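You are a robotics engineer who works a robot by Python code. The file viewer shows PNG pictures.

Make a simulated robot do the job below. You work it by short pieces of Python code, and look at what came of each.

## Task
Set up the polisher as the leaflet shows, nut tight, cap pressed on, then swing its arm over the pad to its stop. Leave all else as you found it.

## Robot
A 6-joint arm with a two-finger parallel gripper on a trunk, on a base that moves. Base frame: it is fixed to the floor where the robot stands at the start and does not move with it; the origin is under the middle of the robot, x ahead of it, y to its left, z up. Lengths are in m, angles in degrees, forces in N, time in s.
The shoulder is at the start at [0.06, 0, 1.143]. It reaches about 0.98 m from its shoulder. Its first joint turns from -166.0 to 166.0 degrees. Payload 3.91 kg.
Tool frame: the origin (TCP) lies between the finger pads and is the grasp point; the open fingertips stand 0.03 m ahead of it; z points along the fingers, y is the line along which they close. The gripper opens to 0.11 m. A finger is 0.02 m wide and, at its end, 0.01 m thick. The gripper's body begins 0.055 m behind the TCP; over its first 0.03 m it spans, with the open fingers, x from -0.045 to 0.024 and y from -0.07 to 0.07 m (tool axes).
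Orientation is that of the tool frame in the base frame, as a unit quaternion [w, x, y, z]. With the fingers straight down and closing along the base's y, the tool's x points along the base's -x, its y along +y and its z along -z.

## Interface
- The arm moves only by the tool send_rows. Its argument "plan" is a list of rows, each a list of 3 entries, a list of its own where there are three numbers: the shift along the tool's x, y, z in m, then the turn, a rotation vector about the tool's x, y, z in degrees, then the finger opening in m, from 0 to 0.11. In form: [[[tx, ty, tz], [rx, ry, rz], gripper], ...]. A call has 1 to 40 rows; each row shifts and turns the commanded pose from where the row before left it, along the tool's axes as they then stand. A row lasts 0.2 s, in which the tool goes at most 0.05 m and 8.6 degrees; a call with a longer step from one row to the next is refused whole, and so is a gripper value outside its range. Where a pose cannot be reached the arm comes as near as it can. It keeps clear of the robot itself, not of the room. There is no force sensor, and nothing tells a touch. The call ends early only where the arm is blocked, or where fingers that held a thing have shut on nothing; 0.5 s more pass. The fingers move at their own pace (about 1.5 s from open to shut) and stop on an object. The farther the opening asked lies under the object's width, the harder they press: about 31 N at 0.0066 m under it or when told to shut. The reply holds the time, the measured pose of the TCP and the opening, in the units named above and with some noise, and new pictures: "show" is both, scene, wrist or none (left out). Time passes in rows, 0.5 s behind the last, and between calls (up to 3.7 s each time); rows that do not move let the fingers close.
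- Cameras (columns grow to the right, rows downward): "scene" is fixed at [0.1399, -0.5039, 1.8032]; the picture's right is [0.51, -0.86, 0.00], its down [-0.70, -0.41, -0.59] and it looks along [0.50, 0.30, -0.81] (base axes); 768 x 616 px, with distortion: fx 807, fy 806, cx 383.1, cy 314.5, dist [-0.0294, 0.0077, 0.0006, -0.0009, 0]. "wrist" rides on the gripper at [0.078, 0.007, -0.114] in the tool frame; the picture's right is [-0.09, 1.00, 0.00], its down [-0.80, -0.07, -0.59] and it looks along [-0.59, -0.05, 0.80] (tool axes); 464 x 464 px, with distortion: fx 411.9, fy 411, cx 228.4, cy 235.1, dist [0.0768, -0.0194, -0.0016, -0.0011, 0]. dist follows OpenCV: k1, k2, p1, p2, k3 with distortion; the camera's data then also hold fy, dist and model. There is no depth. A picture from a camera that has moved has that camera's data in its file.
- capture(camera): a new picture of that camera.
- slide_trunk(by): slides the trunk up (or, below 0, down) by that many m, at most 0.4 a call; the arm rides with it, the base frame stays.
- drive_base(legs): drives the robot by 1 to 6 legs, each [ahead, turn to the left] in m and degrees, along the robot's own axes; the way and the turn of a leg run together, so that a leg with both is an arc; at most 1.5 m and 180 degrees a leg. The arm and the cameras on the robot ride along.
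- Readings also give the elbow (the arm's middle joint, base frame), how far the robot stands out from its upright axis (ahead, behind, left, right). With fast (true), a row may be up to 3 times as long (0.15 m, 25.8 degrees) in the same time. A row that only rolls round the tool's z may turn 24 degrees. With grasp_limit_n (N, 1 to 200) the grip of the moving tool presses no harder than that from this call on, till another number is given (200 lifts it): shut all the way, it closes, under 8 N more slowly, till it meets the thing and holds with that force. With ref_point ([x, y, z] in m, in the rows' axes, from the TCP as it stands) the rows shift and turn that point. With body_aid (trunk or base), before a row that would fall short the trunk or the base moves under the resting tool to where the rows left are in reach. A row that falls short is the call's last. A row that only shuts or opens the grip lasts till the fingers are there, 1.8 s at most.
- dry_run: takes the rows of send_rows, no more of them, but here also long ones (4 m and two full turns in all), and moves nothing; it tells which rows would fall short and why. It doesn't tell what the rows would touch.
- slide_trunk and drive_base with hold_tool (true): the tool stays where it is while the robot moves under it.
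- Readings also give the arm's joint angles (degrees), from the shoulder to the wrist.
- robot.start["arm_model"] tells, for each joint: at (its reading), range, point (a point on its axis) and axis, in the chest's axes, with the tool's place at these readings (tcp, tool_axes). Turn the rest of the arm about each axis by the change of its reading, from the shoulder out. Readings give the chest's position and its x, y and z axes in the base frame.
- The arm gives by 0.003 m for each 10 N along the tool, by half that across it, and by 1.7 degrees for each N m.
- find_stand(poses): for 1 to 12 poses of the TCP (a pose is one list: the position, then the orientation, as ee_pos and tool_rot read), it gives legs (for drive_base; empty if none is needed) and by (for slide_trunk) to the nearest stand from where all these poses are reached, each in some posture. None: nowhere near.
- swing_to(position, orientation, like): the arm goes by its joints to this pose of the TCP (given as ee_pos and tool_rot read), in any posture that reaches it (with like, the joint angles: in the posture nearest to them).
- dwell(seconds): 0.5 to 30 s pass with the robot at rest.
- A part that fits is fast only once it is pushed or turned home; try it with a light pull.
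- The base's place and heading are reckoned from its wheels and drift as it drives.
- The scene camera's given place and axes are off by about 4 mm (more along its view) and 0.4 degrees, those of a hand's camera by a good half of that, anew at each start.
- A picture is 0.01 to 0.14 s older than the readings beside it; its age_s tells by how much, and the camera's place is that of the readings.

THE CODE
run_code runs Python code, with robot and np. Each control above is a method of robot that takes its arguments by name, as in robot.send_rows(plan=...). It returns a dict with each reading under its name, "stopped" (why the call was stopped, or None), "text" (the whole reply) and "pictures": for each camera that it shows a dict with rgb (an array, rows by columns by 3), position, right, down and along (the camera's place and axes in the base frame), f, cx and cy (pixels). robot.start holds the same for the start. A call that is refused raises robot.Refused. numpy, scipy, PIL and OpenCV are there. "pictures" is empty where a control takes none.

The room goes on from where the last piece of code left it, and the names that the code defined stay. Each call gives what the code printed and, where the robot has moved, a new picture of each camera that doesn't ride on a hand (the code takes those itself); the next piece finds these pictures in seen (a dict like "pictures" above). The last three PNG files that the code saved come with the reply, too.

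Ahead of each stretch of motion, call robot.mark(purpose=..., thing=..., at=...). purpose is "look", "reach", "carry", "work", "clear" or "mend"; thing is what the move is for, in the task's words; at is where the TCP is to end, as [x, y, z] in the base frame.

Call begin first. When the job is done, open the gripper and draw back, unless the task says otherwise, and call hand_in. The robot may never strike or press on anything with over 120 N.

Request:
begin()

```text
The code runs in /workdir/runs/start0.
time_s: 0.0
ee_pos: [0.1902, -0.386, 1.2094]
tool_rot: [0.0, 0.0, 1.0, 0.0]
finger_gap: 0.1101
joint angles: [71.4, 2.7, 0.0, 113.0, 0.0, 64.3, -71.4]
elbow: [0.0805, -0.0557, 1.5396]
trunk travel left (down, up): [-0.568, 0.042]
robot x, y, heading: [-0.0006, -0.0017, -0.0]
stands out: [0.26, 0.26, 0.263, 0.455]
chest position: [-0.0001, -0.0, 1.1431]
chest axes: [[1.0, 0.0001, 0.0], [-0.0001, 1.0, 0.0], [0.0, 0.0, 1.0]]
at 0 s; pictures: scene
```

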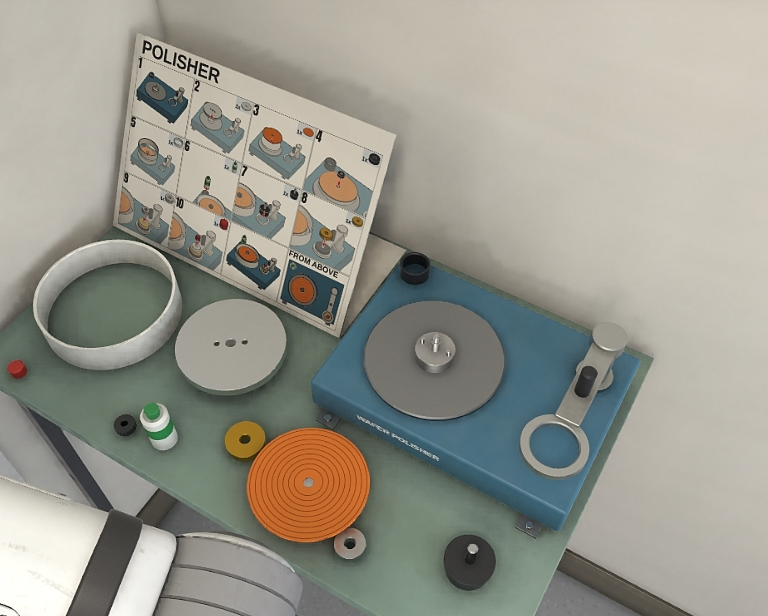

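```python
import cv2, json
from PIL import Image
print({k:v for k,v in robot.start.items() if k not in('pictures',)})
s=robot.capture(camera='scene')
p=s['pictures']['scene']
print({k:v for k,v in p.items() if k!='rgb'})
w=robot.capture(camera='wrist')
pw=w['pictures']['wrist']
print({k:v for k,v in pw.items() if k!='rgb'})
Image.fromarray(p['rgb']).save('scene0.png')
Image.fromarray(p['rgb'][20:350,100:410]).resize((1240,1320),Image.LANCZOS).save('leaf0.png')
Image.fromarray(pw['rgb']).save('wrist0.png')
```

```text
{'stopped': None, 'text': 'time_s: 0.0\nee_pos: [0.1902, -0.386, 1.2094]\ntool_rot: [0.0, 0.0, 1.0, 0.0]\nfinger_gap: 0.1101\njoint angles: [71.4, 2.7, 0.0, 113.0, 0.0, 64.3, -71.4]\nelbow: [0.0805, -0.0557, 1.5396]\ntrunk travel left (down, up): [-0.568, 0.042]\nrobot x, y, heading: [-0.0006, -0.0017, -0.0]\nstands out: [0.26, 0.26, 0.263, 0.455]\nchest position: [-0.0001, -0.0, 1.1431]\nchest axes: [[1.0, 0.0001, 0.0], [-0.0001, 1.0, 0.0], [0.0, 0.0, 1.0]]', 'time_s': 0.0, 'ee_pos': [0.1902, -0.386, 1.2094], 'tool_rot': [0.0, 0.0, 1.0, 0.0], 'finger_gap': 0.1101, 'joint angles': [71.4, 2.7, 0.0, 113.0, 0.0, 64.3, -71.4], 'elbow': [0.0805, -0.0557, 1.5396], 'trunk travel left (down, up)': [-0.568, 0.042], 'robot x, y, heading': [-0.0006, -0.0017, -0.0], 'stands out': [0.26, 0.26, 0.263, 0.455], 'chest position': [-0.0001, -0.0, 1.1431], 'chest axes': [[1.0, 0.0001, 0.0], [-0.0001, 1.0, 0.0], [0.0, 0.0, 1.0]], 'arm_model': {'at': [71.39, 2.7, 0.0, 113.0, -0.01, 64.29, -71.39], 'range': [[-164.0, 164.0], [-84.0, 118.0], [0.0, 0.0], [2.0, 147.0], [-164.0, 164.0], [-115.0, 115.0], [-172.0, 172.0]], 'point': [[0.06, 0.0, -0.1598], [0.06, 0.0, 0.0002], [0.0618, -0.0053, 0.12], [0.0781, -0.0536, 0.3979], [0.1174, -0.1703, 0.3806], [0.1897, -0.3851, 0.2715], [0.1897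, -0.3851, 0.2015]], 'axis': [[0.0, 0.0, -1.0], [0.9477, 0.3191, 0.0], [0.0, 0.0, 0.0], [0.9477, 0.3191, 0.0], [0.2876, -0.854, -0.4337], [0.9477, 0.3192, -0.0001], [-0.0001, -0.0001, -1.0]], 'slides': [False, False, False, False, False, False, False], 'tcp': [0.1897, -0.3852, 0.0665], 'tool_axes': [[-1.0, 0.0, 0.0001], [0.0, 1.0, -0.0001], [-0.0001, -0.0001, -1.0]]}}
{'position': array([ 0.1399, -0.5039,  1.8032]), 'right': array([ 0.5094, -0.8605,  0.    ]), 'down': array([-0.6971, -0.4127, -0.5863]), 'along': array([ 0.5045,  0.2986, -0.8101]), 'f': 807.0, 'cx': 383.1, 'cy': 314.5, 'fy': 806.0, 'dist': array([-0.0294,  0.0077,  0.0006, -0.0009,  0.    ]), 'model': 'radial', 'age_s': 0.103}
{'position': array([ 0.1129, -0.3771,  1.3233]), 'right': array([0.0871, 0.9962, 0.0024]), 'down': array([ 0.8005, -0.0714,  0.5951]), 'along': array([ 0.5929, -0.0499, -0.8037]), 'f': 411.9, 'cx': 228.4, 'cy': 235.1, 'fy': 411.0, 'dist': array([ 0.0768, -0.0194, -0.0016, -0.0011,  0.    ]), 'model': 'radial', 'age_s': 0.03}
at 0 s; pictures: scene0.png, leaf0.png, wrist0.png
```

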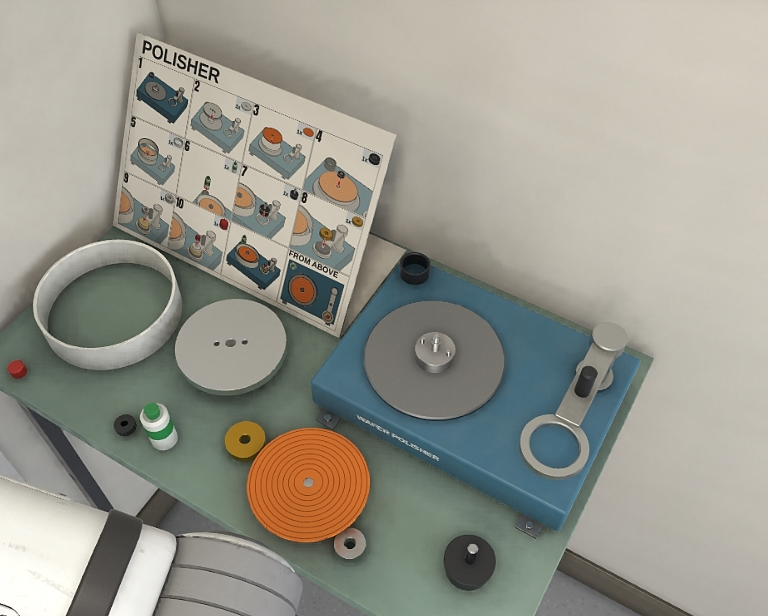

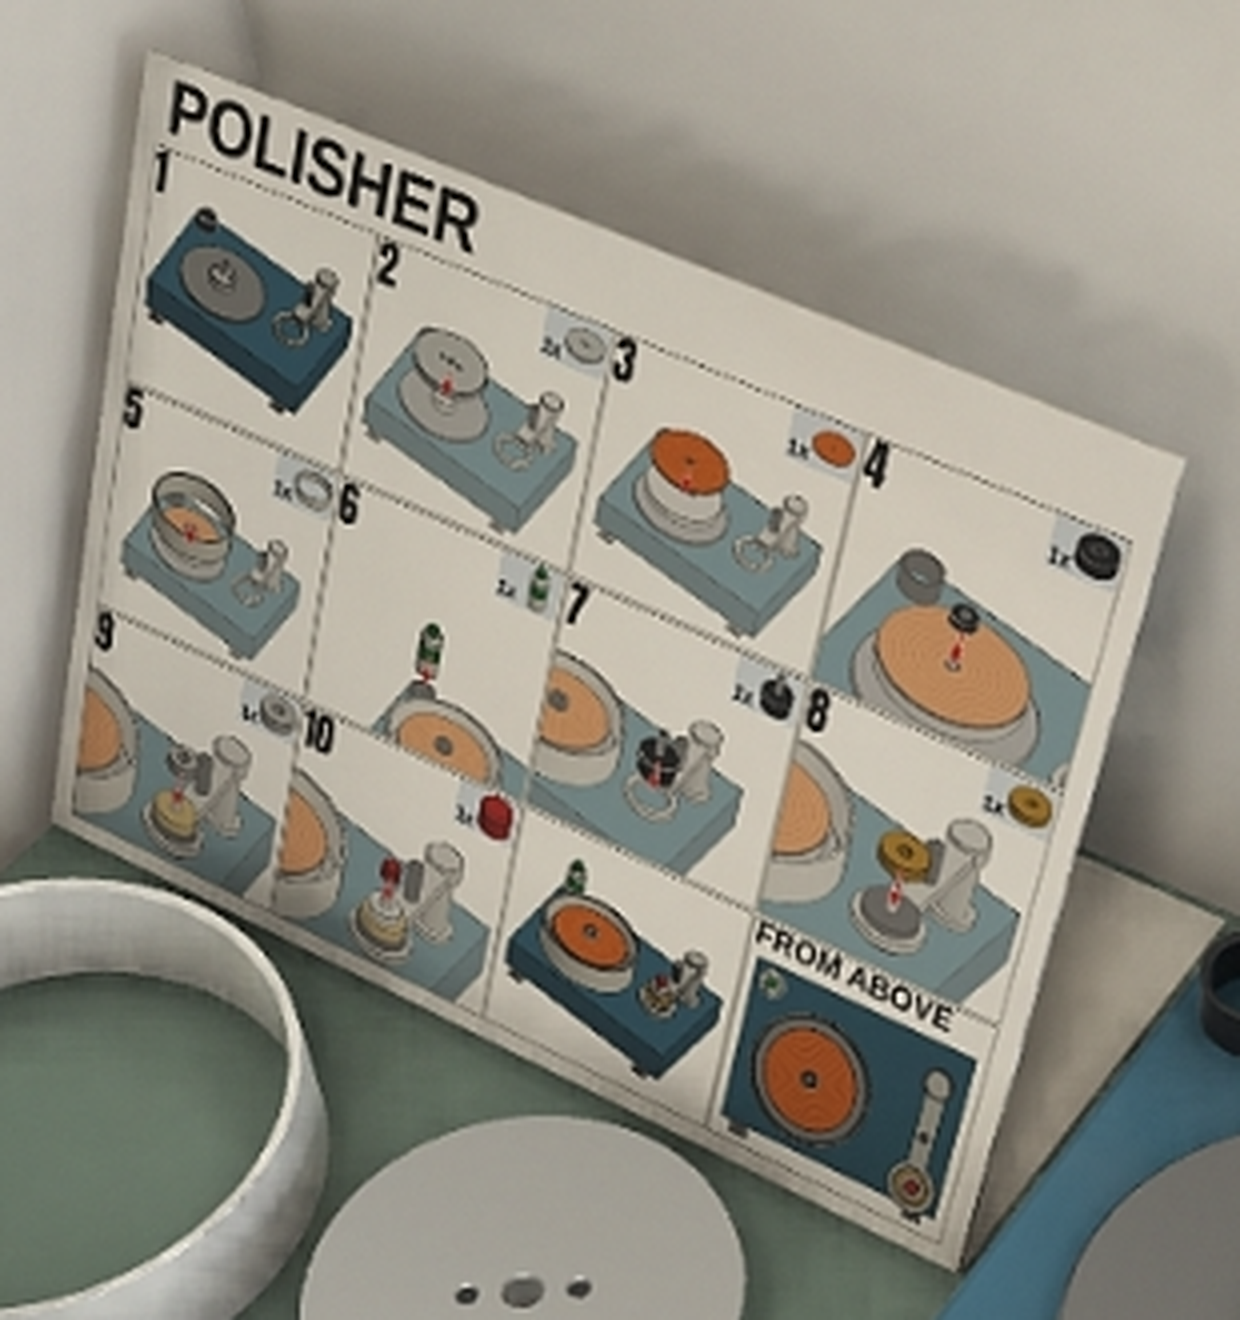

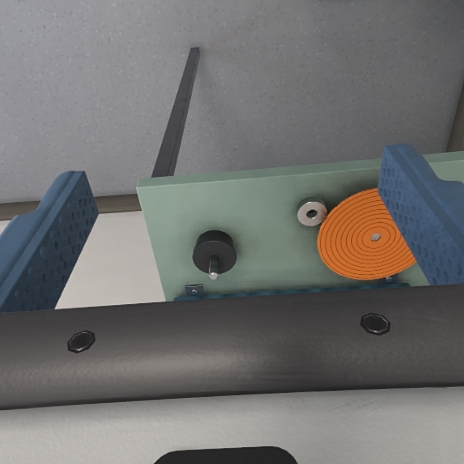

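```python
def avg(cam,n=8):
    ims=[];
    for i in range(n):
        r=robot.capture(camera=cam); q=r['pictures'][cam]; ims.append(q['rgb'].astype(np.float32))
    q=dict(q); q['rgb']=np.clip(np.mean(ims,0),0,255).astype(np.uint8); q['ee']=r.get('ee_pos'); q['rot']=r.get('tool_rot')
    return q
S0=avg('scene',12); W0=avg('wrist',12)
def crop(q,x0,y0,x1,y1,k,name,grid=True):
    im=cv2.resize(q['rgb'][y0:y1,x0:x1],None,fx=k,fy=k,interpolation=cv2.INTER_CUBIC)
    im=np.ascontiguousarray(im)
    if grid:
        st=10 if k>=5 else 20
        for x in range((x0//st+1)*st,x1,st):
            X=int((x-x0+0.5)*k); cv2.line(im,(X,0),(X,8),(255,255,0),1); cv2.putText(im,str(x),(X-12,20),0,0.38,(255,255,0),1)
        for y in range((y0//st+1)*st,y1,st):
            Y=int((y-y0+0.5)*k); cv2.line(im,(0,Y),(8,Y),(255,255,0),1); cv2.putText(im,str(y),(10,Y+4),0,0.38,(255,255,0),1)
    Image.fromarray(im).save(name)
crop(S0,340,230,660,560,4,'a.png')
crop(S0,0,220,300,470,4,'b.png')
crop(S0,210,400,520,610,4,'c.png')
print(robot.capture(camera='scene').keys())
```

```text
dict_keys(['stopped', 'text', 'taken', 'pictures'])
at 0 s; pictures: a.png, b.png, c.png
```

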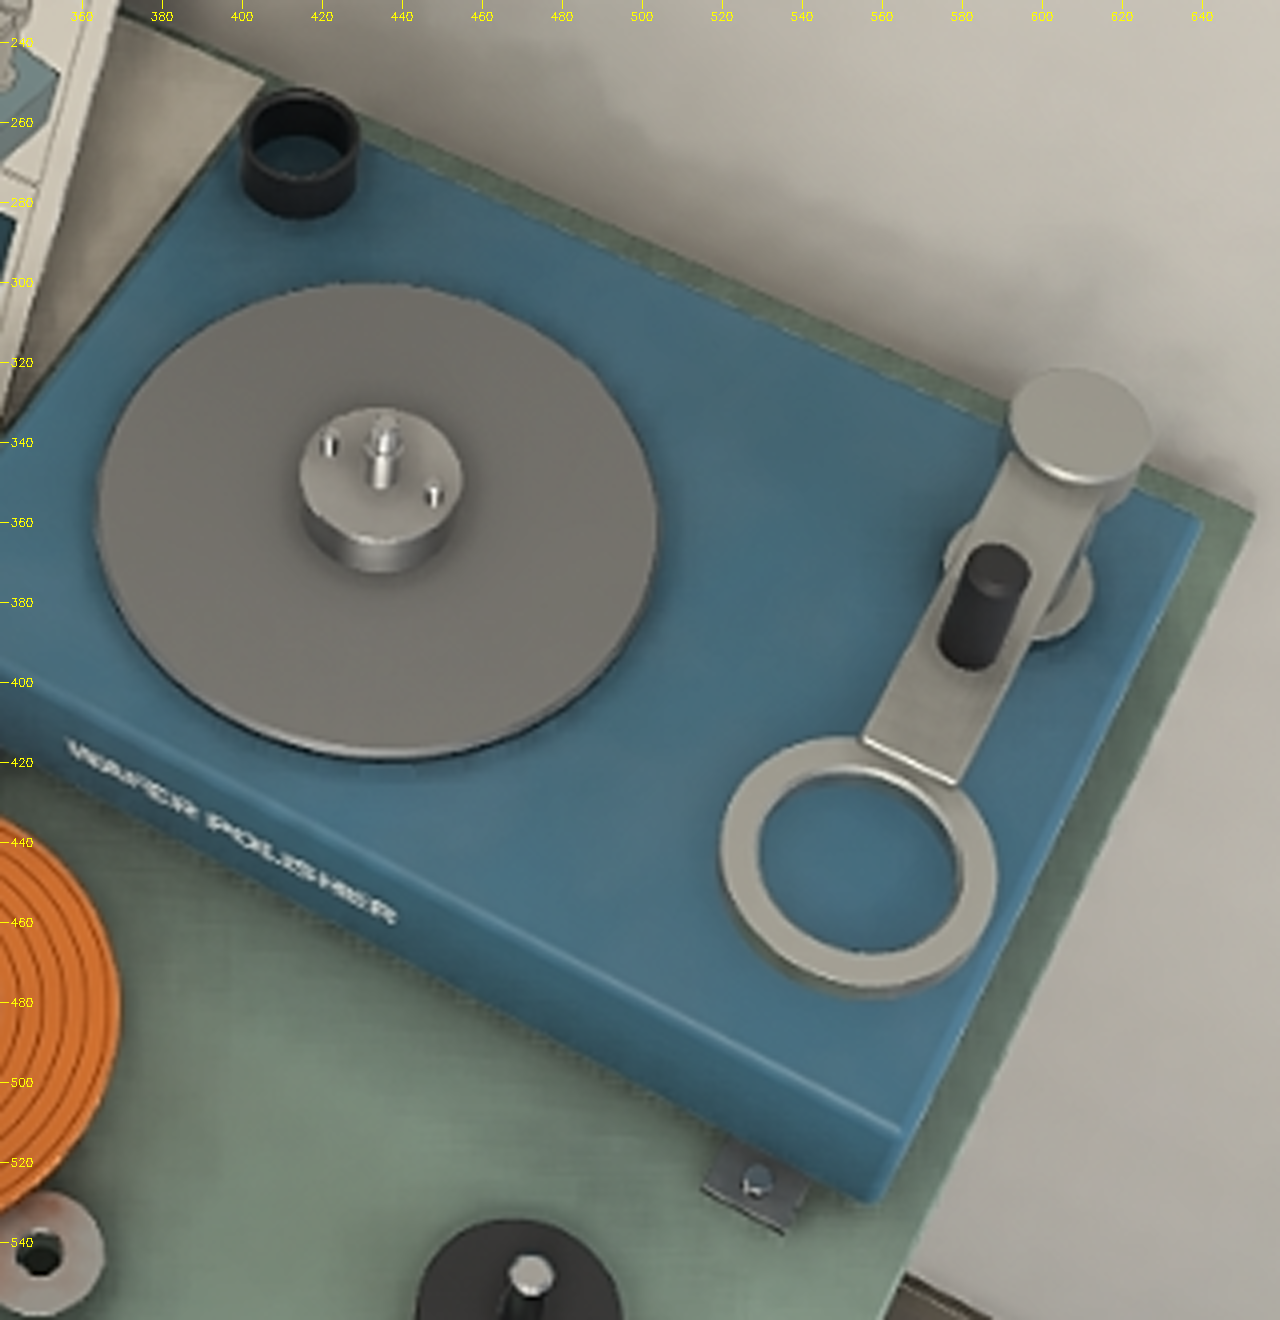

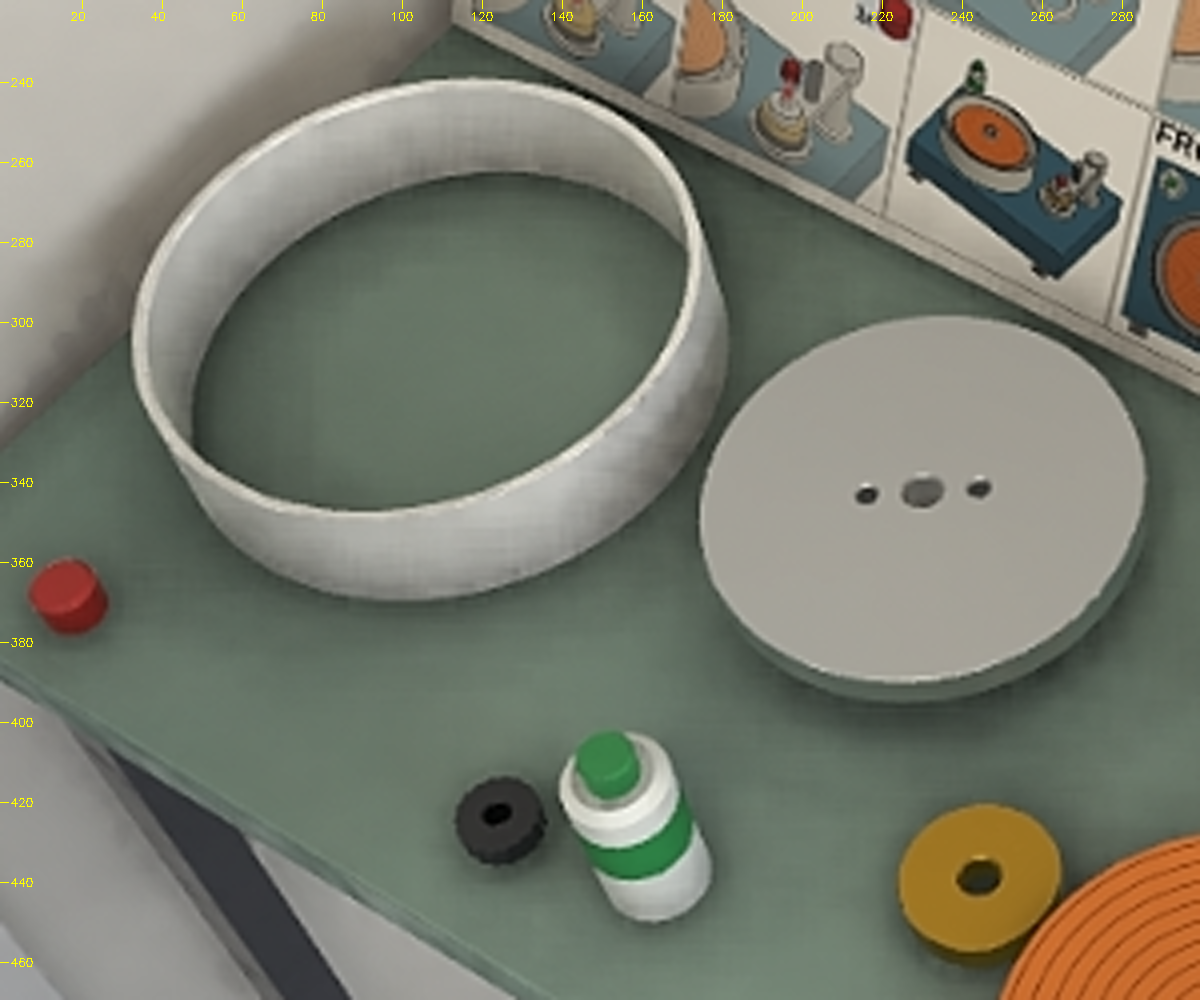

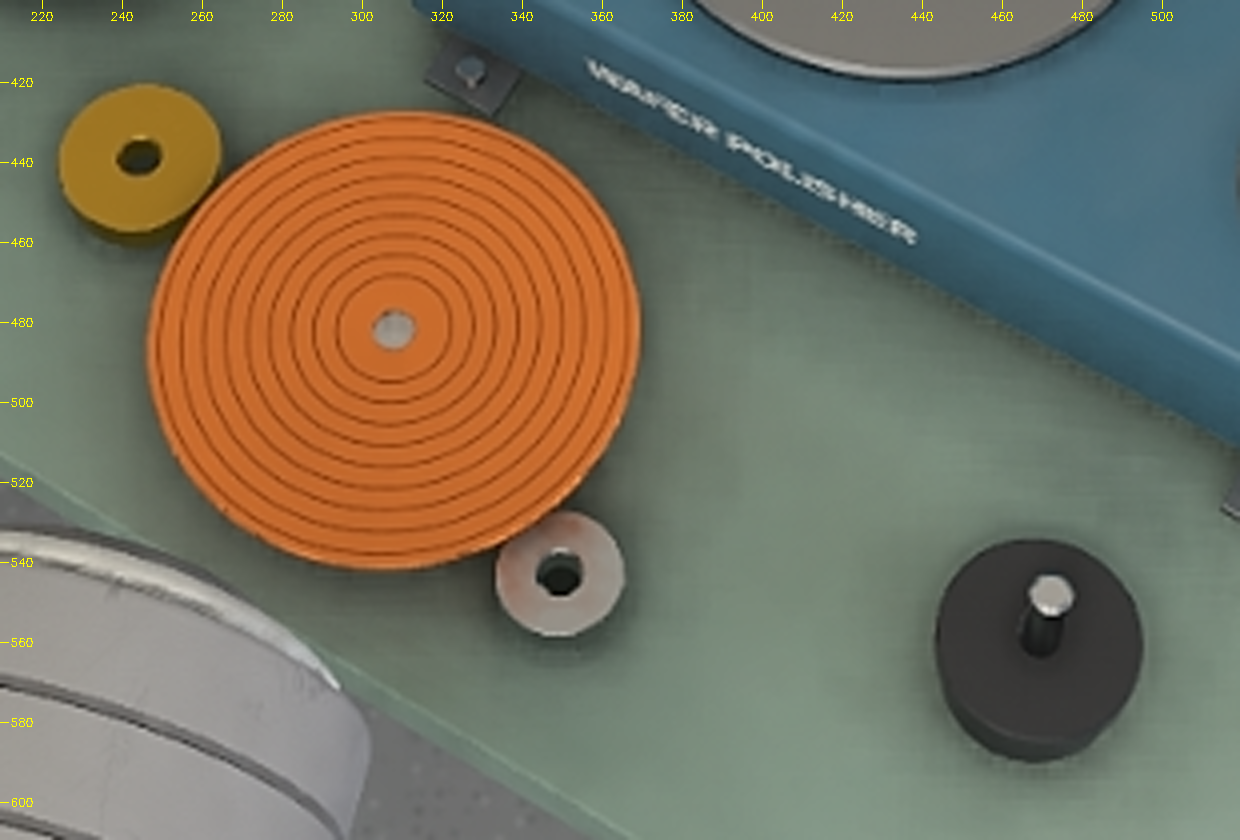

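```python
crop(W0,130,140,440,320,4,'a.png')
# rectified leaflet
src=np.float32([[137,33],[396.5,134.5],[340,337.5],[113,226]])
dst=np.float32([[0,0],[1400,0],[1400,1150],[0,1150]])
H=cv2.getPerspectiveTransform(src,dst)
L=cv2.warpPerspective(S0['rgb'],H,(1400,1150),flags=cv2.INTER_CUBIC)
Image.fromarray(L).save('b.png')
def K(q): return np.array([[q['f'],0,q['cx']],[0,q['fy'],q['cy']],[0,0,1.]])
def Rm(q):
    R=np.array([q['right'],q['down'],q['along']],float); U,_,Vt=np.linalg.svd(R); return U@Vt
def ray(q,uv):
    n=cv2.undistortPoints(np.array(uv,float).reshape(-1,1,2),K(q),np.array(q['dist'],float)).reshape(-1,2)
    d=np.c_[n,np.ones(len(n))]@Rm(q); d/=np.linalg.norm(d,axis=1)[:,None]
    return d if np.ndim(uv)>1 else d[0]
def proj(q,P):
    P=np.array(P,float); Pc=(P.reshape(-1,3)-q['position'])@Rm(q).T
    uv,_=cv2.projectPoints(Pc,np.zeros(3),np.zeros(3),K(q),np.array(q['dist'],float))
    uv=uv.reshape(-1,2); return uv if P.ndim>1 else uv[0]
def onz(q,uv,z):
    d=ray(q,uv); o=np.array(q['position']); t=(z-o[2])/d[...,2]; return o+d*np.array(t)[...,None]
def tri(obs):
    A=np.zeros((3,3));b=np.zeros(3)
    for q,uv in obs:
        d=ray(q,uv);M=np.eye(3)-np.outer(d,d);A+=M;b+=M@q['position']
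    P=np.linalg.solve(A,b)
    return P,[np.round(proj(q,P)-uv,1) for q,uv in obs]
np.set_printoptions(precision=4,suppress=True)
print(tri([(S0,(307.8,481.6)),(W0,(375.5,237))]))
print(tri([(S0,(349.5,543)),(W0,(312,213.5))]))
print(tri([(S0,(472,548)),(W0,(213,275))]))
print(tri([(S0,(528.5,524.5)),(W0,(194,291))]))
```

```text
(array([ 0.4408, -0.2201,  0.9053]), [array([-0.8, -0.4]), array([-0.9,  0. ])])
(array([ 0.4066, -0.2989,  0.8917]), [array([-1.5, -1.2]), array([-1.8, -0.2])])
(array([ 0.4577, -0.4278,  0.9364]), [array([-1.3, -1.7]), array([-1.7, -0.6])])
(array([ 0.5397, -0.4675,  0.8772]), [array([-1.4, -2. ]), array([-1.7, -0.7])])
at 0 s; pictures: a.png, b.png
```

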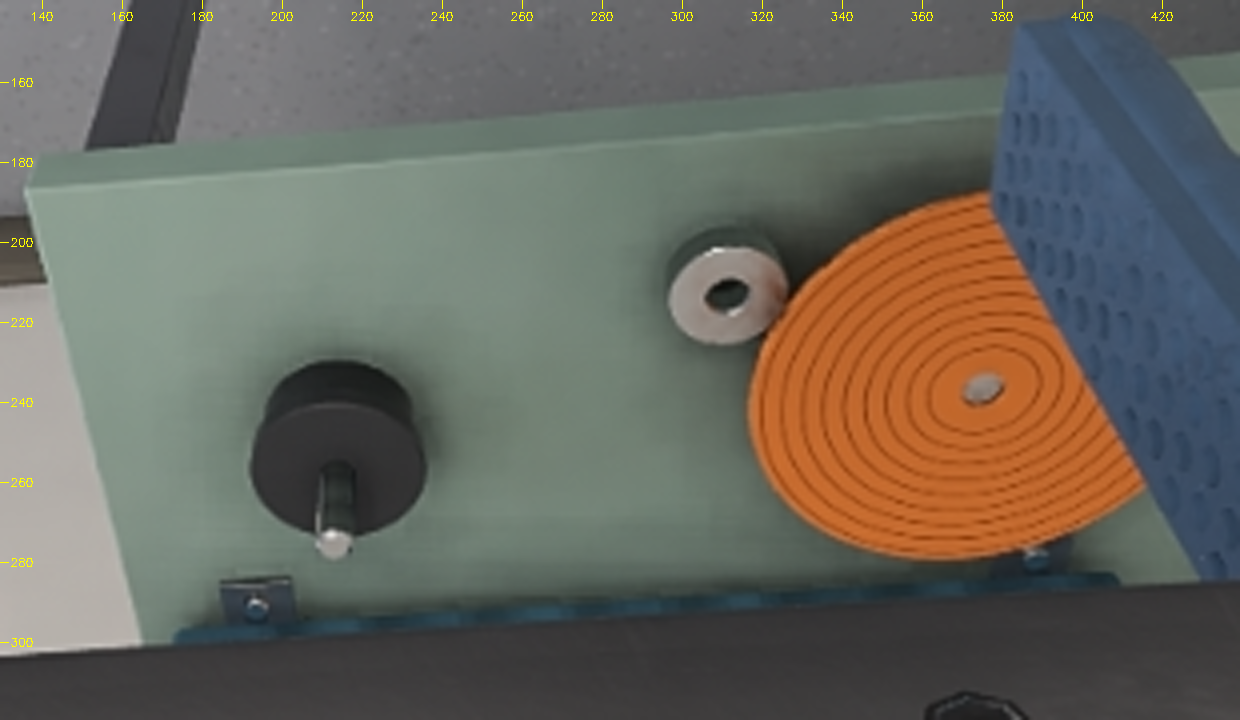

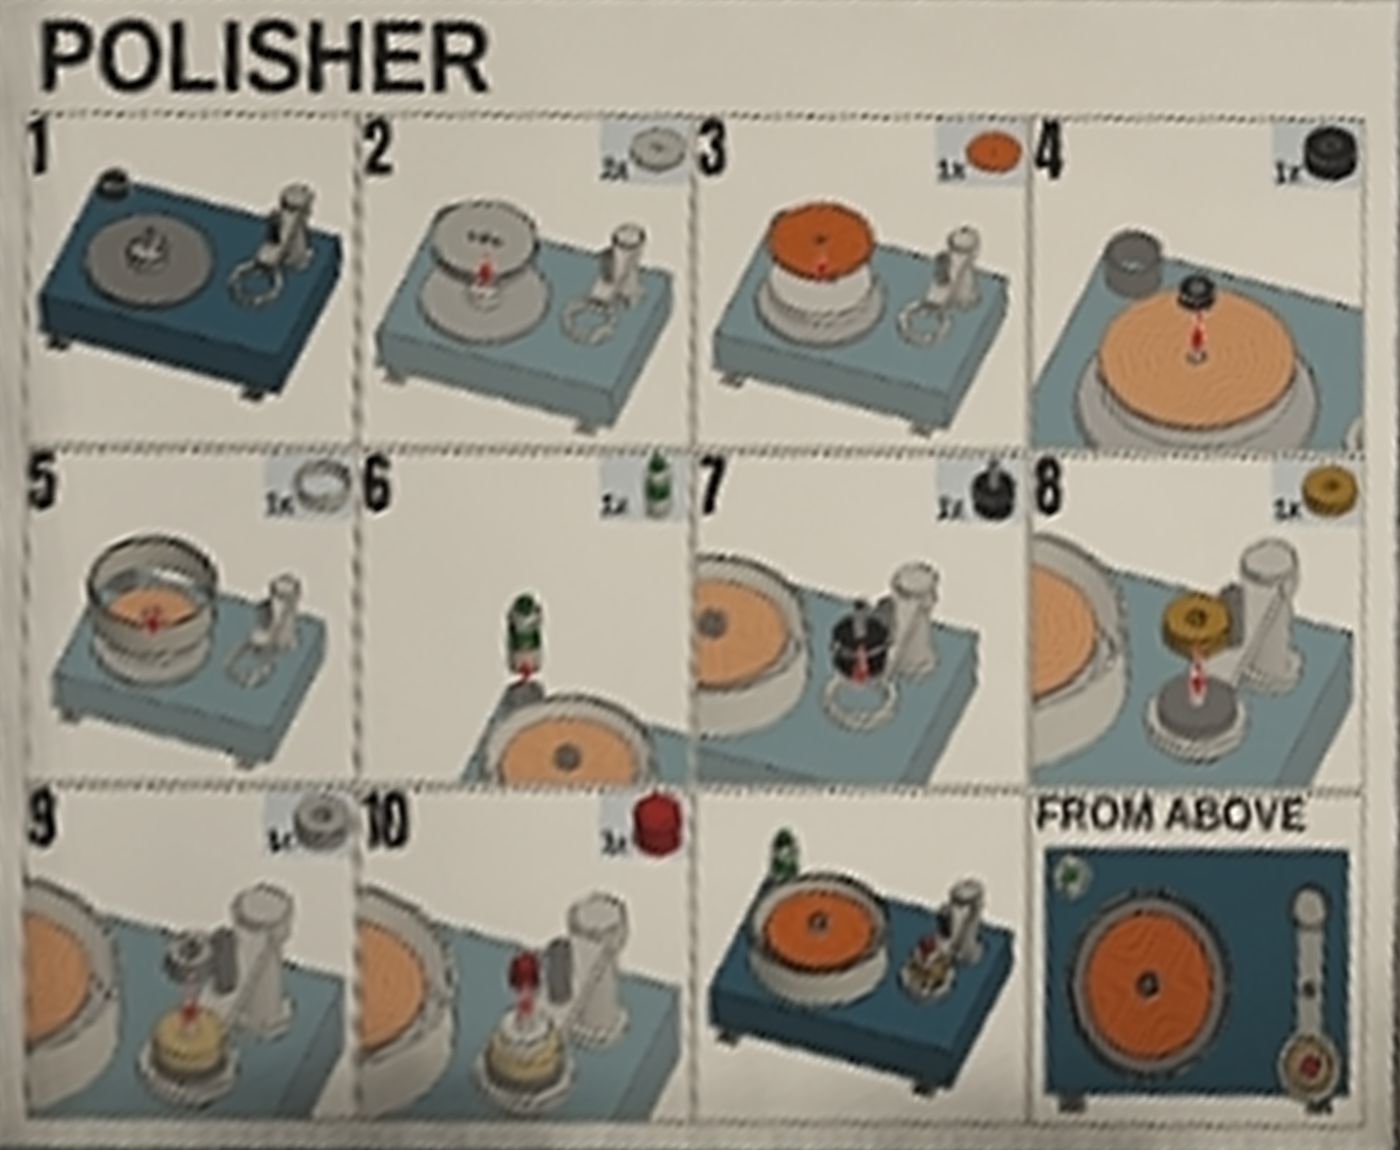

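```python
from scipy.optimize import least_squares
from scipy.ndimage import map_coordinates, gaussian_filter
from scipy.spatial.transform import Rotation as Rot
def circ(c,r,th,n=None):
    th=np.asarray(th)
    if n is None: a=np.array([1.,0,0]);b=np.array([0,1.,0])
    else:
        n=np.array(n,float);n/=np.linalg.norm(n);a=np.cross([0,1,0],n);a/=np.linalg.norm(a);b=np.cross(n,a)
    return np.array(c)+r*(np.cos(th)[:,None]*a+np.sin(th)[:,None]*b)
def edges(q,c,r,th,w=2.5,n=None,minG=3):
    im=q['rgb'].astype(float)
    uv=proj(q,circ(c,r,th,n)); uv2=proj(q,circ(c,r,th+1e-3,n)); t=uv2-uv; t/=np.linalg.norm(t,axis=1)[:,None]; nn=np.c_[t[:,1],-t[:,0]]
    s=np.arange(-w-1,w+1.01,0.25); out=[]
    for p_,n_ in zip(uv,nn):
        pts=p_+s[:,None]*n_
        if pts.min()<1 or pts[:,0].max()>im.shape[1]-2 or pts[:,1].max()>im.shape[0]-2: continue
        pr=np.stack([map_coordinates(im[...,k],[pts[:,1],pts[:,0]],order=1) for k in range(3)],1)
        g=np.linalg.norm(gaussian_filter(pr,(2.5,0),order=(1,0),mode='nearest'),axis=1)*4
        i=np.argmax(g[4:-4])+4
        if g[i]<minG or g[i]<g[i-1] or g[i]<g[i+1]: continue
        d=0.5*(g[i-1]-g[i+1])/(g[i-1]-2*g[i]+g[i+1]-1e-9)
        out.append(p_+(s[i]+0.25*d)*n_)
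    return np.array(out).reshape(-1,2)
def fitz(q,uv,z):
    P=onz(q,np.array(uv,float),z)[:,:2]
    c=P.mean(0); r=np.linalg.norm(P-c,axis=1).mean()
    f=least_squares(lambda x:np.linalg.norm(P-x[:2],axis=1)-x[2],[*c,r],loss='soft_l1',f_scale=0.0004)
    return np.array([f.x[0],f.x[1],z]),f.x[2],np.std(f.fun)
def refine(q,c,r,a0=0,a1=360,w=2.5,N=90,it=2):
    th=np.radians(np.linspace(a0,a1,N))
    for i in range(it):
        e=edges(q,c,r,th,w); c,r,sd=fitz(q,e,c[2]); w=min(w,1.5)
    return c,r,sd,e
def show(name,q,pts,z,**k):
    c,r,_=fitz(q,pts,z); c,r,sd,e=refine(q,c,r,**k); print(name,c,'D',round(2*r,4),'sd',round(sd,5),len(e)); return c,r,e
E={}
E['pad']=show('pad',S0,[(246.3,485),(369.3,480),(310,427),(308,541.5)],0.905)
E['platen']=show('platen',S0,[(174.5,349),(285.7,340),(236,298.3),(226,389.5)],0.912)
E['ring']=show('ringtop',S0,[(33,305),(174,280),(118,238.5),(95,348)],0.92,w=1.2)
E['basin']=show('basin',S0,[(363.5,357),(503.5,360),(432,300),(436,417.5)],0.93,w=1.2)
E['hub']=show('hub',S0,[(414.5,348),(455,349),(434.5,331.2),(435,365)],0.95,w=1.2)
E['armring']=show('armring',S0,[(519.5,441),(588.5,448),(551,413.5),(557,476)],0.99,w=1.2)
E['yellow']=show('yellow',S0,[(224,440),(264.8,438),(246,420.5),(243,457)],0.885,w=1.2)
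E['grey']=show('grey',S0,[(333.3,543),(365.6,543),(350,527),(349,558)],0.89,w=1.2)
for uv in [(0,385),(210,513),(367,609),(652.5,358),(560,559),(113,226),(340,337),(0,331)]:
    print(uv,onz(S0,uv,0.87))
for uv in [(137,186),(378,168)]: print(uv,onz(W0,uv,0.87))
for nme,uv,z in [('nut',(123.6,423),0.885),('bottle',(162.5,437),0.87),('cap',(16,366),0.89),('holder',(414.5,263),0.955),('basecorner',(564.5,513),0.93),('basecornerlow',(558,530),0.87),('bc2',(639,360),0.93),('bc3',(312,381),0.93)]:
    print(nme,onz(S0,uv,z))
```

```text
pad [ 0.4407 -0.2217  0.905 ] D 0.1469 sd 0.00023 90
platen [ 0.5517 -0.0237  0.912 ] D 0.1471 sd 0.00021 90
ringtop [0.528  0.1755 0.92  ] D 0.1899 sd 0.00084 82
basin [ 0.6591 -0.2724  0.93  ] D 0.1806 sd 0.00051 90
hub [ 0.6592 -0.2725  0.95  ] D 0.0511 sd 0.00041 89
armring [ 0.5897 -0.4597  0.99  ] D 0.0768 sd 0.00034 85
yellow [ 0.4554 -0.1134  0.885 ] D 0.0511 sd 0.00036 86
grey [ 0.4068 -0.3006  0.89  ] D 0.0371 sd 0.00041 87
(0, 385) [0.3568 0.225  0.87  ]
(210, 513) [ 0.3578 -0.1308  0.87  ]
(367, 609) [ 0.3574 -0.3541  0.87  ]
(652.5, 358) [ 0.8467 -0.5174  0.87  ]
(560, 559) [ 0.5217 -0.5195  0.87  ]
(113, 226) [0.6536 0.2884 0.87  ]
(340, 337) [ 0.6569 -0.1278  0.87  ]
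(0, 331) [0.4205 0.2915 0.87  ]
(137, 186) [ 0.3609 -0.5124  0.87  ]
(378, 168) [ 0.3627 -0.2159  0.87  ]
nut [0.3942 0.0334 0.885 ]
bottle [ 0.4085 -0.0147  0.87  ]
cap [0.3845 0.213  0.89  ]
holder [ 0.7644 -0.1839  0.955 ]
basecorner [ 0.5489 -0.5016  0.93  ]
basecornerlow [ 0.5531 -0.5032  0.87  ]
bc2 [ 0.7894 -0.5025  0.93  ]
bc3 [ 0.5489 -0.1577  0.93  ]
at 0 s; pictures: none, as the robot has not moved
```

```python
AM=robot.start['arm_model']
at=np.array(AM['at']);PT=np.array(AM['point']);AX=np.array(AM['axis']);RG=np.array(AM['range'])
R0=np.array(AM['tool_axes']).T
J=[0,1,3,4,5,6]
def fk(qj,chest=1.1431,allp=False):
    R=np.eye(3);t=np.zeros(3);pts=[]
    for i in range(7):
        pts.append(R@PT[i]+t+[0,0,chest])
        if i==2: continue
        a=AX[i]/np.linalg.norm(AX[i]);Ri=Rot.from_rotvec(a*np.radians(qj[i]-at[i])).as_matrix()
        t=t+R@(PT[i]-Ri@PT[i]);R=R@Ri
    p=R@np.array(AM['tcp'])+t+[0,0,chest]
    return (p,R@R0,np.array(pts)) if allp else (p,R@R0)
def ik(p,R,q0,chest=1.1431):
    def f(x):
        qj=np.zeros(7);qj[J]=x;pp,RR=fk(qj,chest)
        return np.r_[(pp-p)*5,Rot.from_matrix(RR@R.T).as_rotvec()]
    x0=np.clip(np.array(q0,float)[J],RG[J,0]+.01,RG[J,1]-.01)
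    s=least_squares(f,x0,bounds=(RG[J,0],RG[J,1]),x_scale=50)
    qj=np.zeros(7);qj[J]=s.x;return qj,np.linalg.norm(s.fun)
def side(az,tilt,camright=True):
    a,t=np.radians([az,tilt]);z=np.array([np.cos(a)*np.cos(t),np.sin(a)*np.cos(t),-np.sin(t)])
    x=np.array([np.sin(a),-np.cos(a),0])*(1 if camright else -1)
    return np.c_[x,np.cross(z,x),z]
def down(yaw):
    return Rot.from_euler('z',yaw,degrees=True).as_matrix()@np.diag([-1.,1,-1])
def q2R(q): return Rot.from_quat([q[1],q[2],q[3],q[0]]).as_matrix()
def R2q(R): q=Rot.from_matrix(R).as_quat(); return [float(q[3]),float(q[0]),float(q[1]),float(q[2])]
np.set_printoptions(precision=4,suppress=True,linewidth=160)
for ch in (1.143,1.05,0.95,0.85):
  print(ch)
  for nme,p_,R_ in [('pre',[0.45,-0.085,1.03],side(30,25)),('pick',[0.485,-0.062,0.92],side(30,22)),('place',[0.58,-0.272,0.956],side(0,0)),('place15',[0.58,-0.292,0.956],side(15,0)),('padpre',[0.32,-0.19,0.903],side(-15,0)),('padpre0',[0.32,-0.22,0.903],side(0,0)),('holder',[0.764,-0.184,1.08],down(0)),('nut',[0.659,-0.272,1.0],down(0))]:
    qj,e=ik(np.array(p_),R_,[30,30,0,120,-30,-50,-60] if nme not in('holder','nut') else at,ch);print(' ',nme,qj.round(0),round(e,4),fk(qj,ch,True)[2][3].round(2))
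h=onz(S0,np.array([(216.2,343.2),(244.2,341.6)]),0.912);print(h,np.degrees(np.arctan2(*(h[1]-h[0])[[1,0]])),np.linalg.norm(h[1]-h[0]))
h=onz(S0,np.array([(421.6,341),(447.6,353.5)]),0.953);print(h,np.degrees(np.arctan2(*(h[1]-h[0])[[1,0]])),np.linalg.norm(h[1]-h[0]))
crop(S0,405,320,465,380,16,'a.png');crop(S0,200,325,260,360,16,'b.png')
```

```text
1.143
  pre [ 38.  27.   0. 147. -71. -63. -84.] 0.0047 [ 0.23 -0.13  1.48]
  pick [ 31.  51.   0. 140. -58. -73. -99.] 0.0 [ 0.35 -0.17  1.37]
  place [ 41.  58.   0. 119. -41. -88. -88.] 0.0 [ 0.33 -0.23  1.32]
  place15 [ 47.  60.   0. 109. -62. -85. -80.] 0.0 [ 0.31 -0.27  1.31]
  padpre [  68.   79.    0.  147.  -64. -115. -131.] 0.0426 [ 0.21 -0.37  1.18]
  padpre0 [  76.   71.    0.  141.  -78.  -97. -121.] 0.0 [ 0.15 -0.38  1.24]
  holder [ 15.  58.   0.  44.  -0.  78. -15.] 0.0 [ 0.41 -0.09  1.33]
  nut [ 24.  49.   0.  74.  -0.  57. -24.] 0.0 [ 0.36 -0.14  1.38]
1.05
  pre [ 38.  10.   0. 146. -81. -58. -63.] 0.0 [ 0.14 -0.06  1.44]
  pick [ 31.  33.   0. 144. -62. -67. -88.] 0.0 [ 0.27 -0.13  1.36]
  place [ 41.  44.   0. 124. -41. -81. -82.] 0.0 [ 0.29 -0.2   1.31]
  place15 [ 47.  47.   0. 114. -63. -81. -74.] 0.0 [ 0.28 -0.23  1.29]
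  padpre [  70.   68.    0.  147.  -72. -113. -124.] 0.2952 [ 0.19 -0.36  1.16]
  padpre0 [  76.   55.    0.  147.  -81.  -96. -112.] 0.078 [ 0.14 -0.34  1.25]
  holder [ 15.  58.   0.  29.  -0.  93. -15.] 0.0 [ 0.41 -0.09  1.23]
  nut [ 24.  43.   0.  70.  -0.  67. -24.] 0.0 [ 0.34 -0.12  1.31]
0.95
  pre [ 38.  -5.   0. 140. -94. -57. -39.] 0.0 [ 0.06 -0.    1.35]
  pick [ 31.  14.   0. 145. -71. -59. -69.] 0.0 [ 0.18 -0.07  1.33]
  place [ 41.  30.   0. 126. -43. -72. -74.] 0.0 [ 0.24 -0.15  1.28]
  place15 [ 47.  34.   0. 116. -65. -77. -63.] 0.0 [ 0.24 -0.19  1.26]
  padpre [  74.   41.    0.  147.  -79.  -99. -100.] 0.4918 [ 0.14 -0.28  1.23]
  padpre0 [ 77.  34.   0. 147. -86. -92. -91.] 0.2141 [ 0.12 -0.25  1.26]
  holder [ 15.  59.   0.  11.  -0. 105. -15.] 0.0994 [ 0.41 -0.09  1.12]
  nut [ 24.  40.   0.  60.  -0.  80. -24.] 0.0 [ 0.32 -0.12  1.23]
0.85
  pre [  38.  -14.    0.  130. -105.  -60.  -18.] 0.0 [0.01 0.04 1.25]
  pick [ 31.  -1.   0. 140. -84. -55. -45.] 0.0 [ 0.09 -0.02  1.25]
  place [ 41.  17.   0. 124. -48. -62. -62.] 0.0 [ 0.18 -0.1   1.22]
  place15 [ 47.  23.   0. 114. -69. -71. -51.] 0.0 [ 0.19 -0.14  1.2 ]
  padpre [ 74.   1.   0. 147. -83. -76. -56.] 0.4852 [ 0.07 -0.04  1.25]
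  padpre0 [ 77.   9.   0. 147. -87. -86. -66.] 0.21 [ 0.08 -0.1   1.24]
  holder [ 15.  53.   0.  11.  -0. 105. -15.] 0.2724 [ 0.39 -0.09  1.06]
  nut [ 24.  42.   0.  41.  -0.  97. -24.] 0.0 [ 0.33 -0.12  1.12]
[[ 0.5413 -0.0084  0.912 ]
 [ 0.5624 -0.0389  0.912 ]] -55.40217103730268 0.03711795274479011
[[ 0.6585 -0.2538  0.953 ]
 [ 0.6586 -0.2911  0.953 ]] -89.907891269344 0.03734089293715241
at 0 s; pictures: a.png, b.png
```

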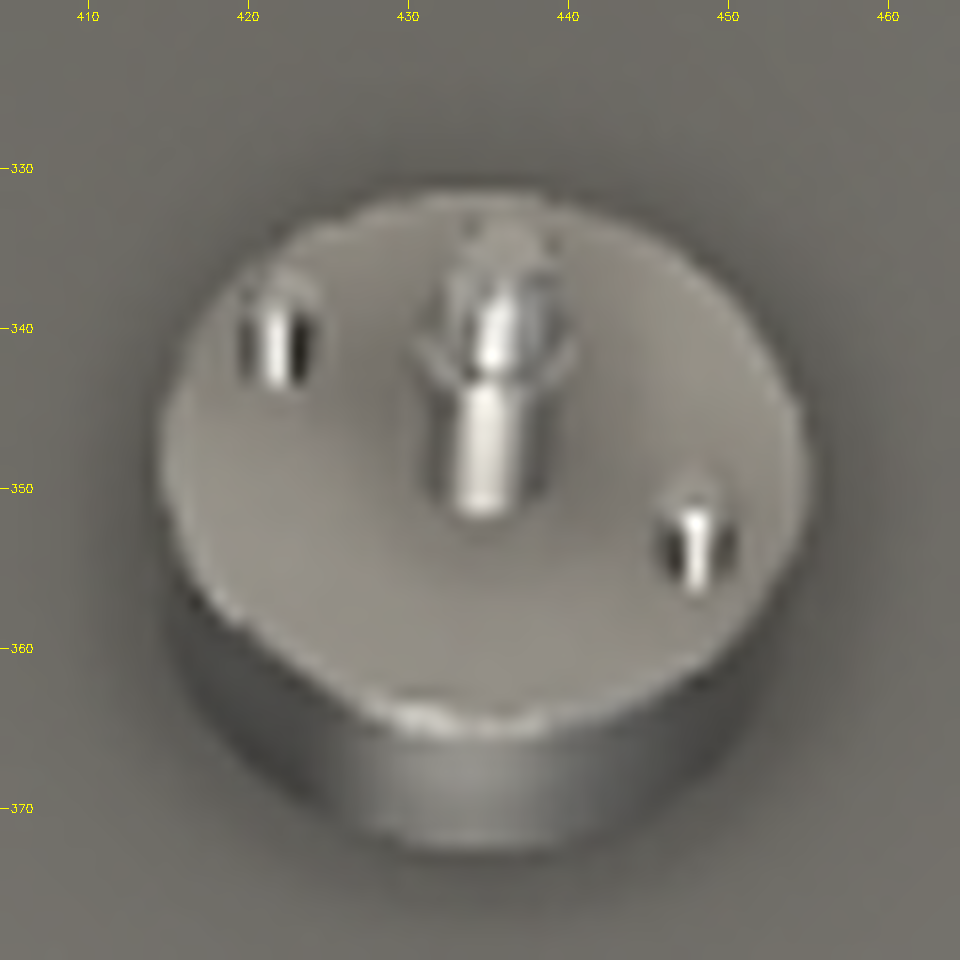

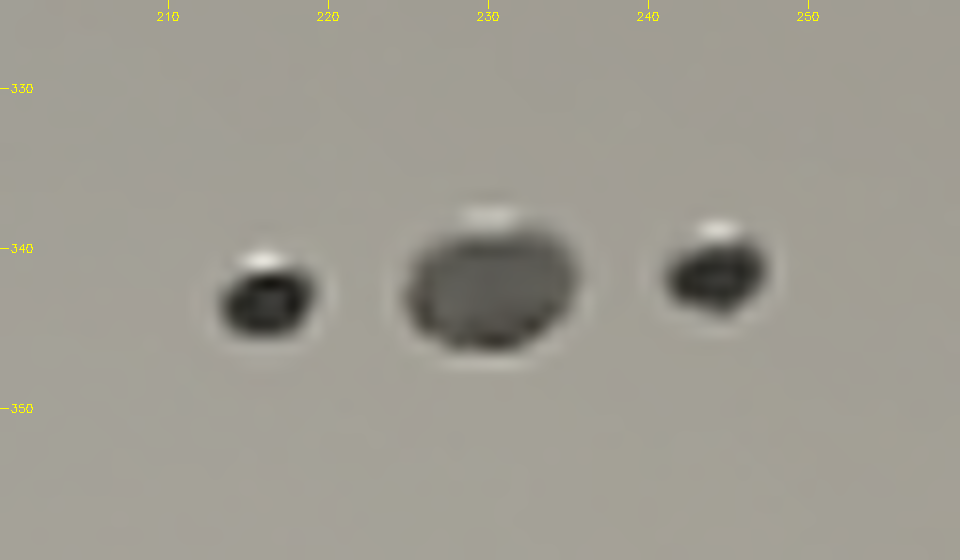

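```python
from scipy.spatial.transform import Slerp
def avg(cam,n=6):
    ims=[];P=[];Rs=[]
    for i in range(n):
        q=robot.capture(camera=cam)['pictures'][cam]; ims.append(q['rgb'].astype(np.float32));P.append(q['position']);Rs.append([q['right'],q['down'],q['along']])
    q=dict(q); q['rgb']=np.clip(np.mean(ims,0)+.5,0,255).astype(np.uint8); q['position']=np.mean(P,0); q['sdP']=np.std(P,0)
    q['right'],q['down'],q['along']=np.mean(Rs,0); q['cp']=ST['p'].copy(); q['cR']=ST['R'].copy()
    return q
ST={'p':np.array([0.19,-0.3856,1.2095]),'R':down(0),'g':0.11}
def mkrows(wps,v=0.04,w=7.0,blend=0.03,start=None,ramp=2.5):
    """wps: list of (p,R,g); blended path with eased speed"""
    st=start or ST
    P=[st['p']];Rs=[st['R']];G=[st['g']]
    for p_,R_,g_ in wps:
        P.append(np.array(p_,float) if p_ is not None else P[-1]);Rs.append(R_ if R_ is not None else Rs[-1]);G.append(g_ if g_ is not None else G[-1])
    n=len(P)-1;P=np.array(P);RR=Rot.from_matrix(np.array(Rs))
    def lin(i,u): return P[i]*(1-u)+P[i+1]*u, RR[i]*Rot.from_rotvec((RR[i].inv()*RR[i+1]).as_rotvec()*u), G[i]*(1-u)+G[i+1]*u
    def mix(a,b,u): return a[0]*(1-u)+b[0]*u, a[1]*Rot.from_rotvec((a[1].inv()*b[1]).as_rotvec()*u), a[2]*(1-u)+b[2]*u
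    Ls=np.linalg.norm(np.diff(P,axis=0),axis=1)+1e-9;D=[];GS=[]
    for i in range(n):
        u0=0 if i==0 else min(0.5,blend/Ls[i]);u1=1 if i==n-1 else 1-min(0.5,blend/Ls[i])
        for u in np.linspace(u0,u1,40): D.append(lin(i,u));GS.append(G[i+1])
        if i<n-1:
            a=lin(i,u1);b=lin(i,1);c=lin(i+1,min(0.5,blend/Ls[i+1]))
            for u in np.linspace(0,1,20)[1:-1]: D.append(mix(mix(a,b,u),mix(b,c,u),u));GS.append(G[i+1] if u<.5 else G[i+2])
    T=[0]
    for a,b in zip(D[:-1],D[1:]): T.append(T[-1]+max(np.linalg.norm(b[0]-a[0])/v,np.degrees((a[1].inv()*b[1]).magnitude())/w,1e-9))
    T=np.array(T);N=max(2,int(np.ceil(T[-1])))
    while True:
        k=np.arange(N)+.5;sp=np.minimum(1,np.minimum(k,N-k)/ramp)
        if sp.sum()>=T[-1]: break
        N+=1
    ts=np.cumsum(sp)/sp.sum()*T[-1];rows=[];pp,Rp=P[0],RR[0];poses=[]
    for t in ts:
        i=min(max(np.searchsorted(T,t)-1,0),len(D)-2);c=mix(D[i],D[i+1],min(1,(t-T[i])/(T[i+1]-T[i])))
        rows.append([[float(x) for x in Rp.inv().apply(c[0]-pp)],[float(x) for x in np.degrees((Rp.inv()*c[1]).as_rotvec())],float(GS[i+1])]);pp,Rp=c[0],c[1];poses.append((pp,Rp.as_matrix()))
    return rows,{'p':P[-1],'R':Rs[-1],'g':G[-1]},poses
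def report(r):
    global LAST; LAST=r
    dR=np.degrees(Rot.from_matrix(q2R(r['tool_rot'])@ST['R'].T).as_rotvec())
    print('t',r['time_s'],'stop',r['stopped'],'ee',r['ee_pos'],'err mm',((np.array(r['ee_pos'])-ST['p'])*1000).round(1),'deg',dR.round(2),'gap',r['finger_gap'],'q',r['joint angles'],'chest',r['chest position'][2])
def go(wps,extra={},**k):
    rows,end,_=mkrows(wps,**k)
    for i in range(0,len(rows),40):
        r=robot.send_rows(plan=rows[i:i+40],**extra)
        if r['stopped']: print(r['text']);break
    ST.update(end);report(r);return r
def dry(wps,**k):
    rows,end,poses=mkrows(wps,**k);print(len(rows),'rows');print(robot.dry_run(plan=rows[:40])['text'])
def grip(g,extra={},n=1):
    r=robot.send_rows(plan=[[[0,0,0],[0,0,0],g]]*n,**extra);ST['g']=g;report(r);return r
def sim(wps,q0,chest=1.143,every=3,**k):
    rows,end,poses=mkrows(wps,**k);qj=np.array(q0,float)
    for i,(p_,R_) in enumerate(poses):
        qj,e=ik(p_,R_,qj,chest)
        if i%every==0 or i==len(poses)-1 or e>1e-3: print(i,p_.round(3),qj.round(0),round(e,4))
    return qj,end
W0=avg('wrist',12);print(W0['position'],W0['sdP'])
wp=[([0.42,-0.28,1.10],side(8,38),0.05),([0.45,-0.11,1.02],side(34,25),0.05)]
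sim(wp,at);dry(wp)
```

```text
[ 0.1129 -0.3771  1.3233] [0. 0. 0.]
0 [ 0.193 -0.384  1.208] [ 71.   2.   0. 113.   0.  63. -72.] 0.0
3 [ 0.231 -0.367  1.19 ] [ 68.  -0.   0. 120.   8.  52. -88.] 0.0
6 [ 0.274 -0.347  1.169] [  65.   -2.    0.  127.   21.   40. -113.] 0.0
9 [ 0.318 -0.327  1.149] [  63.   -0.    0.  132.   44.   34. -149.] 0.0
11 [ 0.347 -0.314  1.135] [  61.    2.    0.  134.   59.   33. -172.] 0.021
12 [ 0.361 -0.307  1.128] [  58.    4.    0.  132.   57.   34. -172.] 0.1023
13 [ 0.376 -0.3    1.121] [  55.    5.    0.  131.   54.   34. -172.] 0.1828
14 [ 0.39  -0.294  1.114] [  52.    6.    0.  129.   52.   34. -172.] 0.2621
15 [ 0.405 -0.286  1.107] [  49.    7.    0.  128.   50.   34. -172.] 0.3408
16 [ 0.418 -0.272  1.097] [  46.    8.    0.  127.   48.   33. -172.] 0.4216
17 [ 0.427 -0.242  1.082] [  42.    9.    0.  128.   47.   32. -172.] 0.5026
18 [ 0.433 -0.207  1.066] [  37.    9.    0.  130.   47.   31. -172.] 0.577
19 [ 0.439 -0.173  1.049] [  32.    9.    0.  132.   47.   30. -172.] 0.6502
20 [ 0.445 -0.138  1.033] [  27.   10.    0.  133.   48.   29. -172.] 0.7221
21 [ 0.449 -0.117  1.023] [  24.   11.    0.  133.   48.   28. -172.] 0.7645
22 [ 0.45 -0.11  1.02] [  22.   11.    0.  133.   48.   27. -172.] 0.7785
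23 rows
would fall short: row 13, 14, 15, 16, 17, 18, 19, 20, 21, 22, 23 (row 13: joint 6 at its end (1 is at the shoulder); short by 0.015 m and 6.0 degrees; another posture of the arm reaches the last pose; with body_aid the robot looks for a place from which the rows are in reach)
at 0 s; pictures: scene
```

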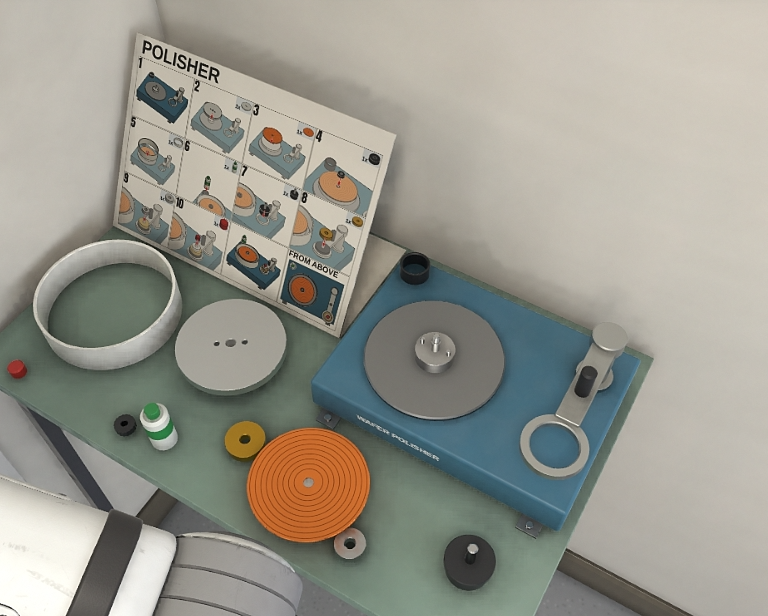

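```python
def swing(p,R,like):
    r=robot.swing_to(position=[float(x) for x in p],orientation=R2q(R),like=[float(x) for x in like]);ST['p']=np.array(p,float);ST['R']=R;report(r);return r
p1=np.array([0.41,-0.29,1.06]);R1=side(0,30)
q1,e=ik(p1,R1,[55,25,0,140,-60,-60,-70]);print(q1,e)
robot.mark(purpose='reach',thing='platen',at=[0.487,-0.068,0.91])
swing(p1,R1,q1)
S1=avg('scene');W1=avg('wrist')
crop(W1,0,0,464,464,2.5,'a.png');crop(S1,100,380,480,616,3.5,'b.png')
```

```text
[ 59.2726  21.7229   0.     139.6061 -70.8112 -52.0266 -69.5718] 3.966820315077773e-12
t 3.3 stop None ee [0.4104, -0.2898, 1.0601] err mm [0.4 0.2 0.1] deg [-0.11 -0.2   0.03] gap 0.1101 q [59.3, 21.8, 0.0, 139.7, -70.7, -52.4, -69.8] chest 1.1431
at 3 s; pictures: scene, a.png, b.png
```

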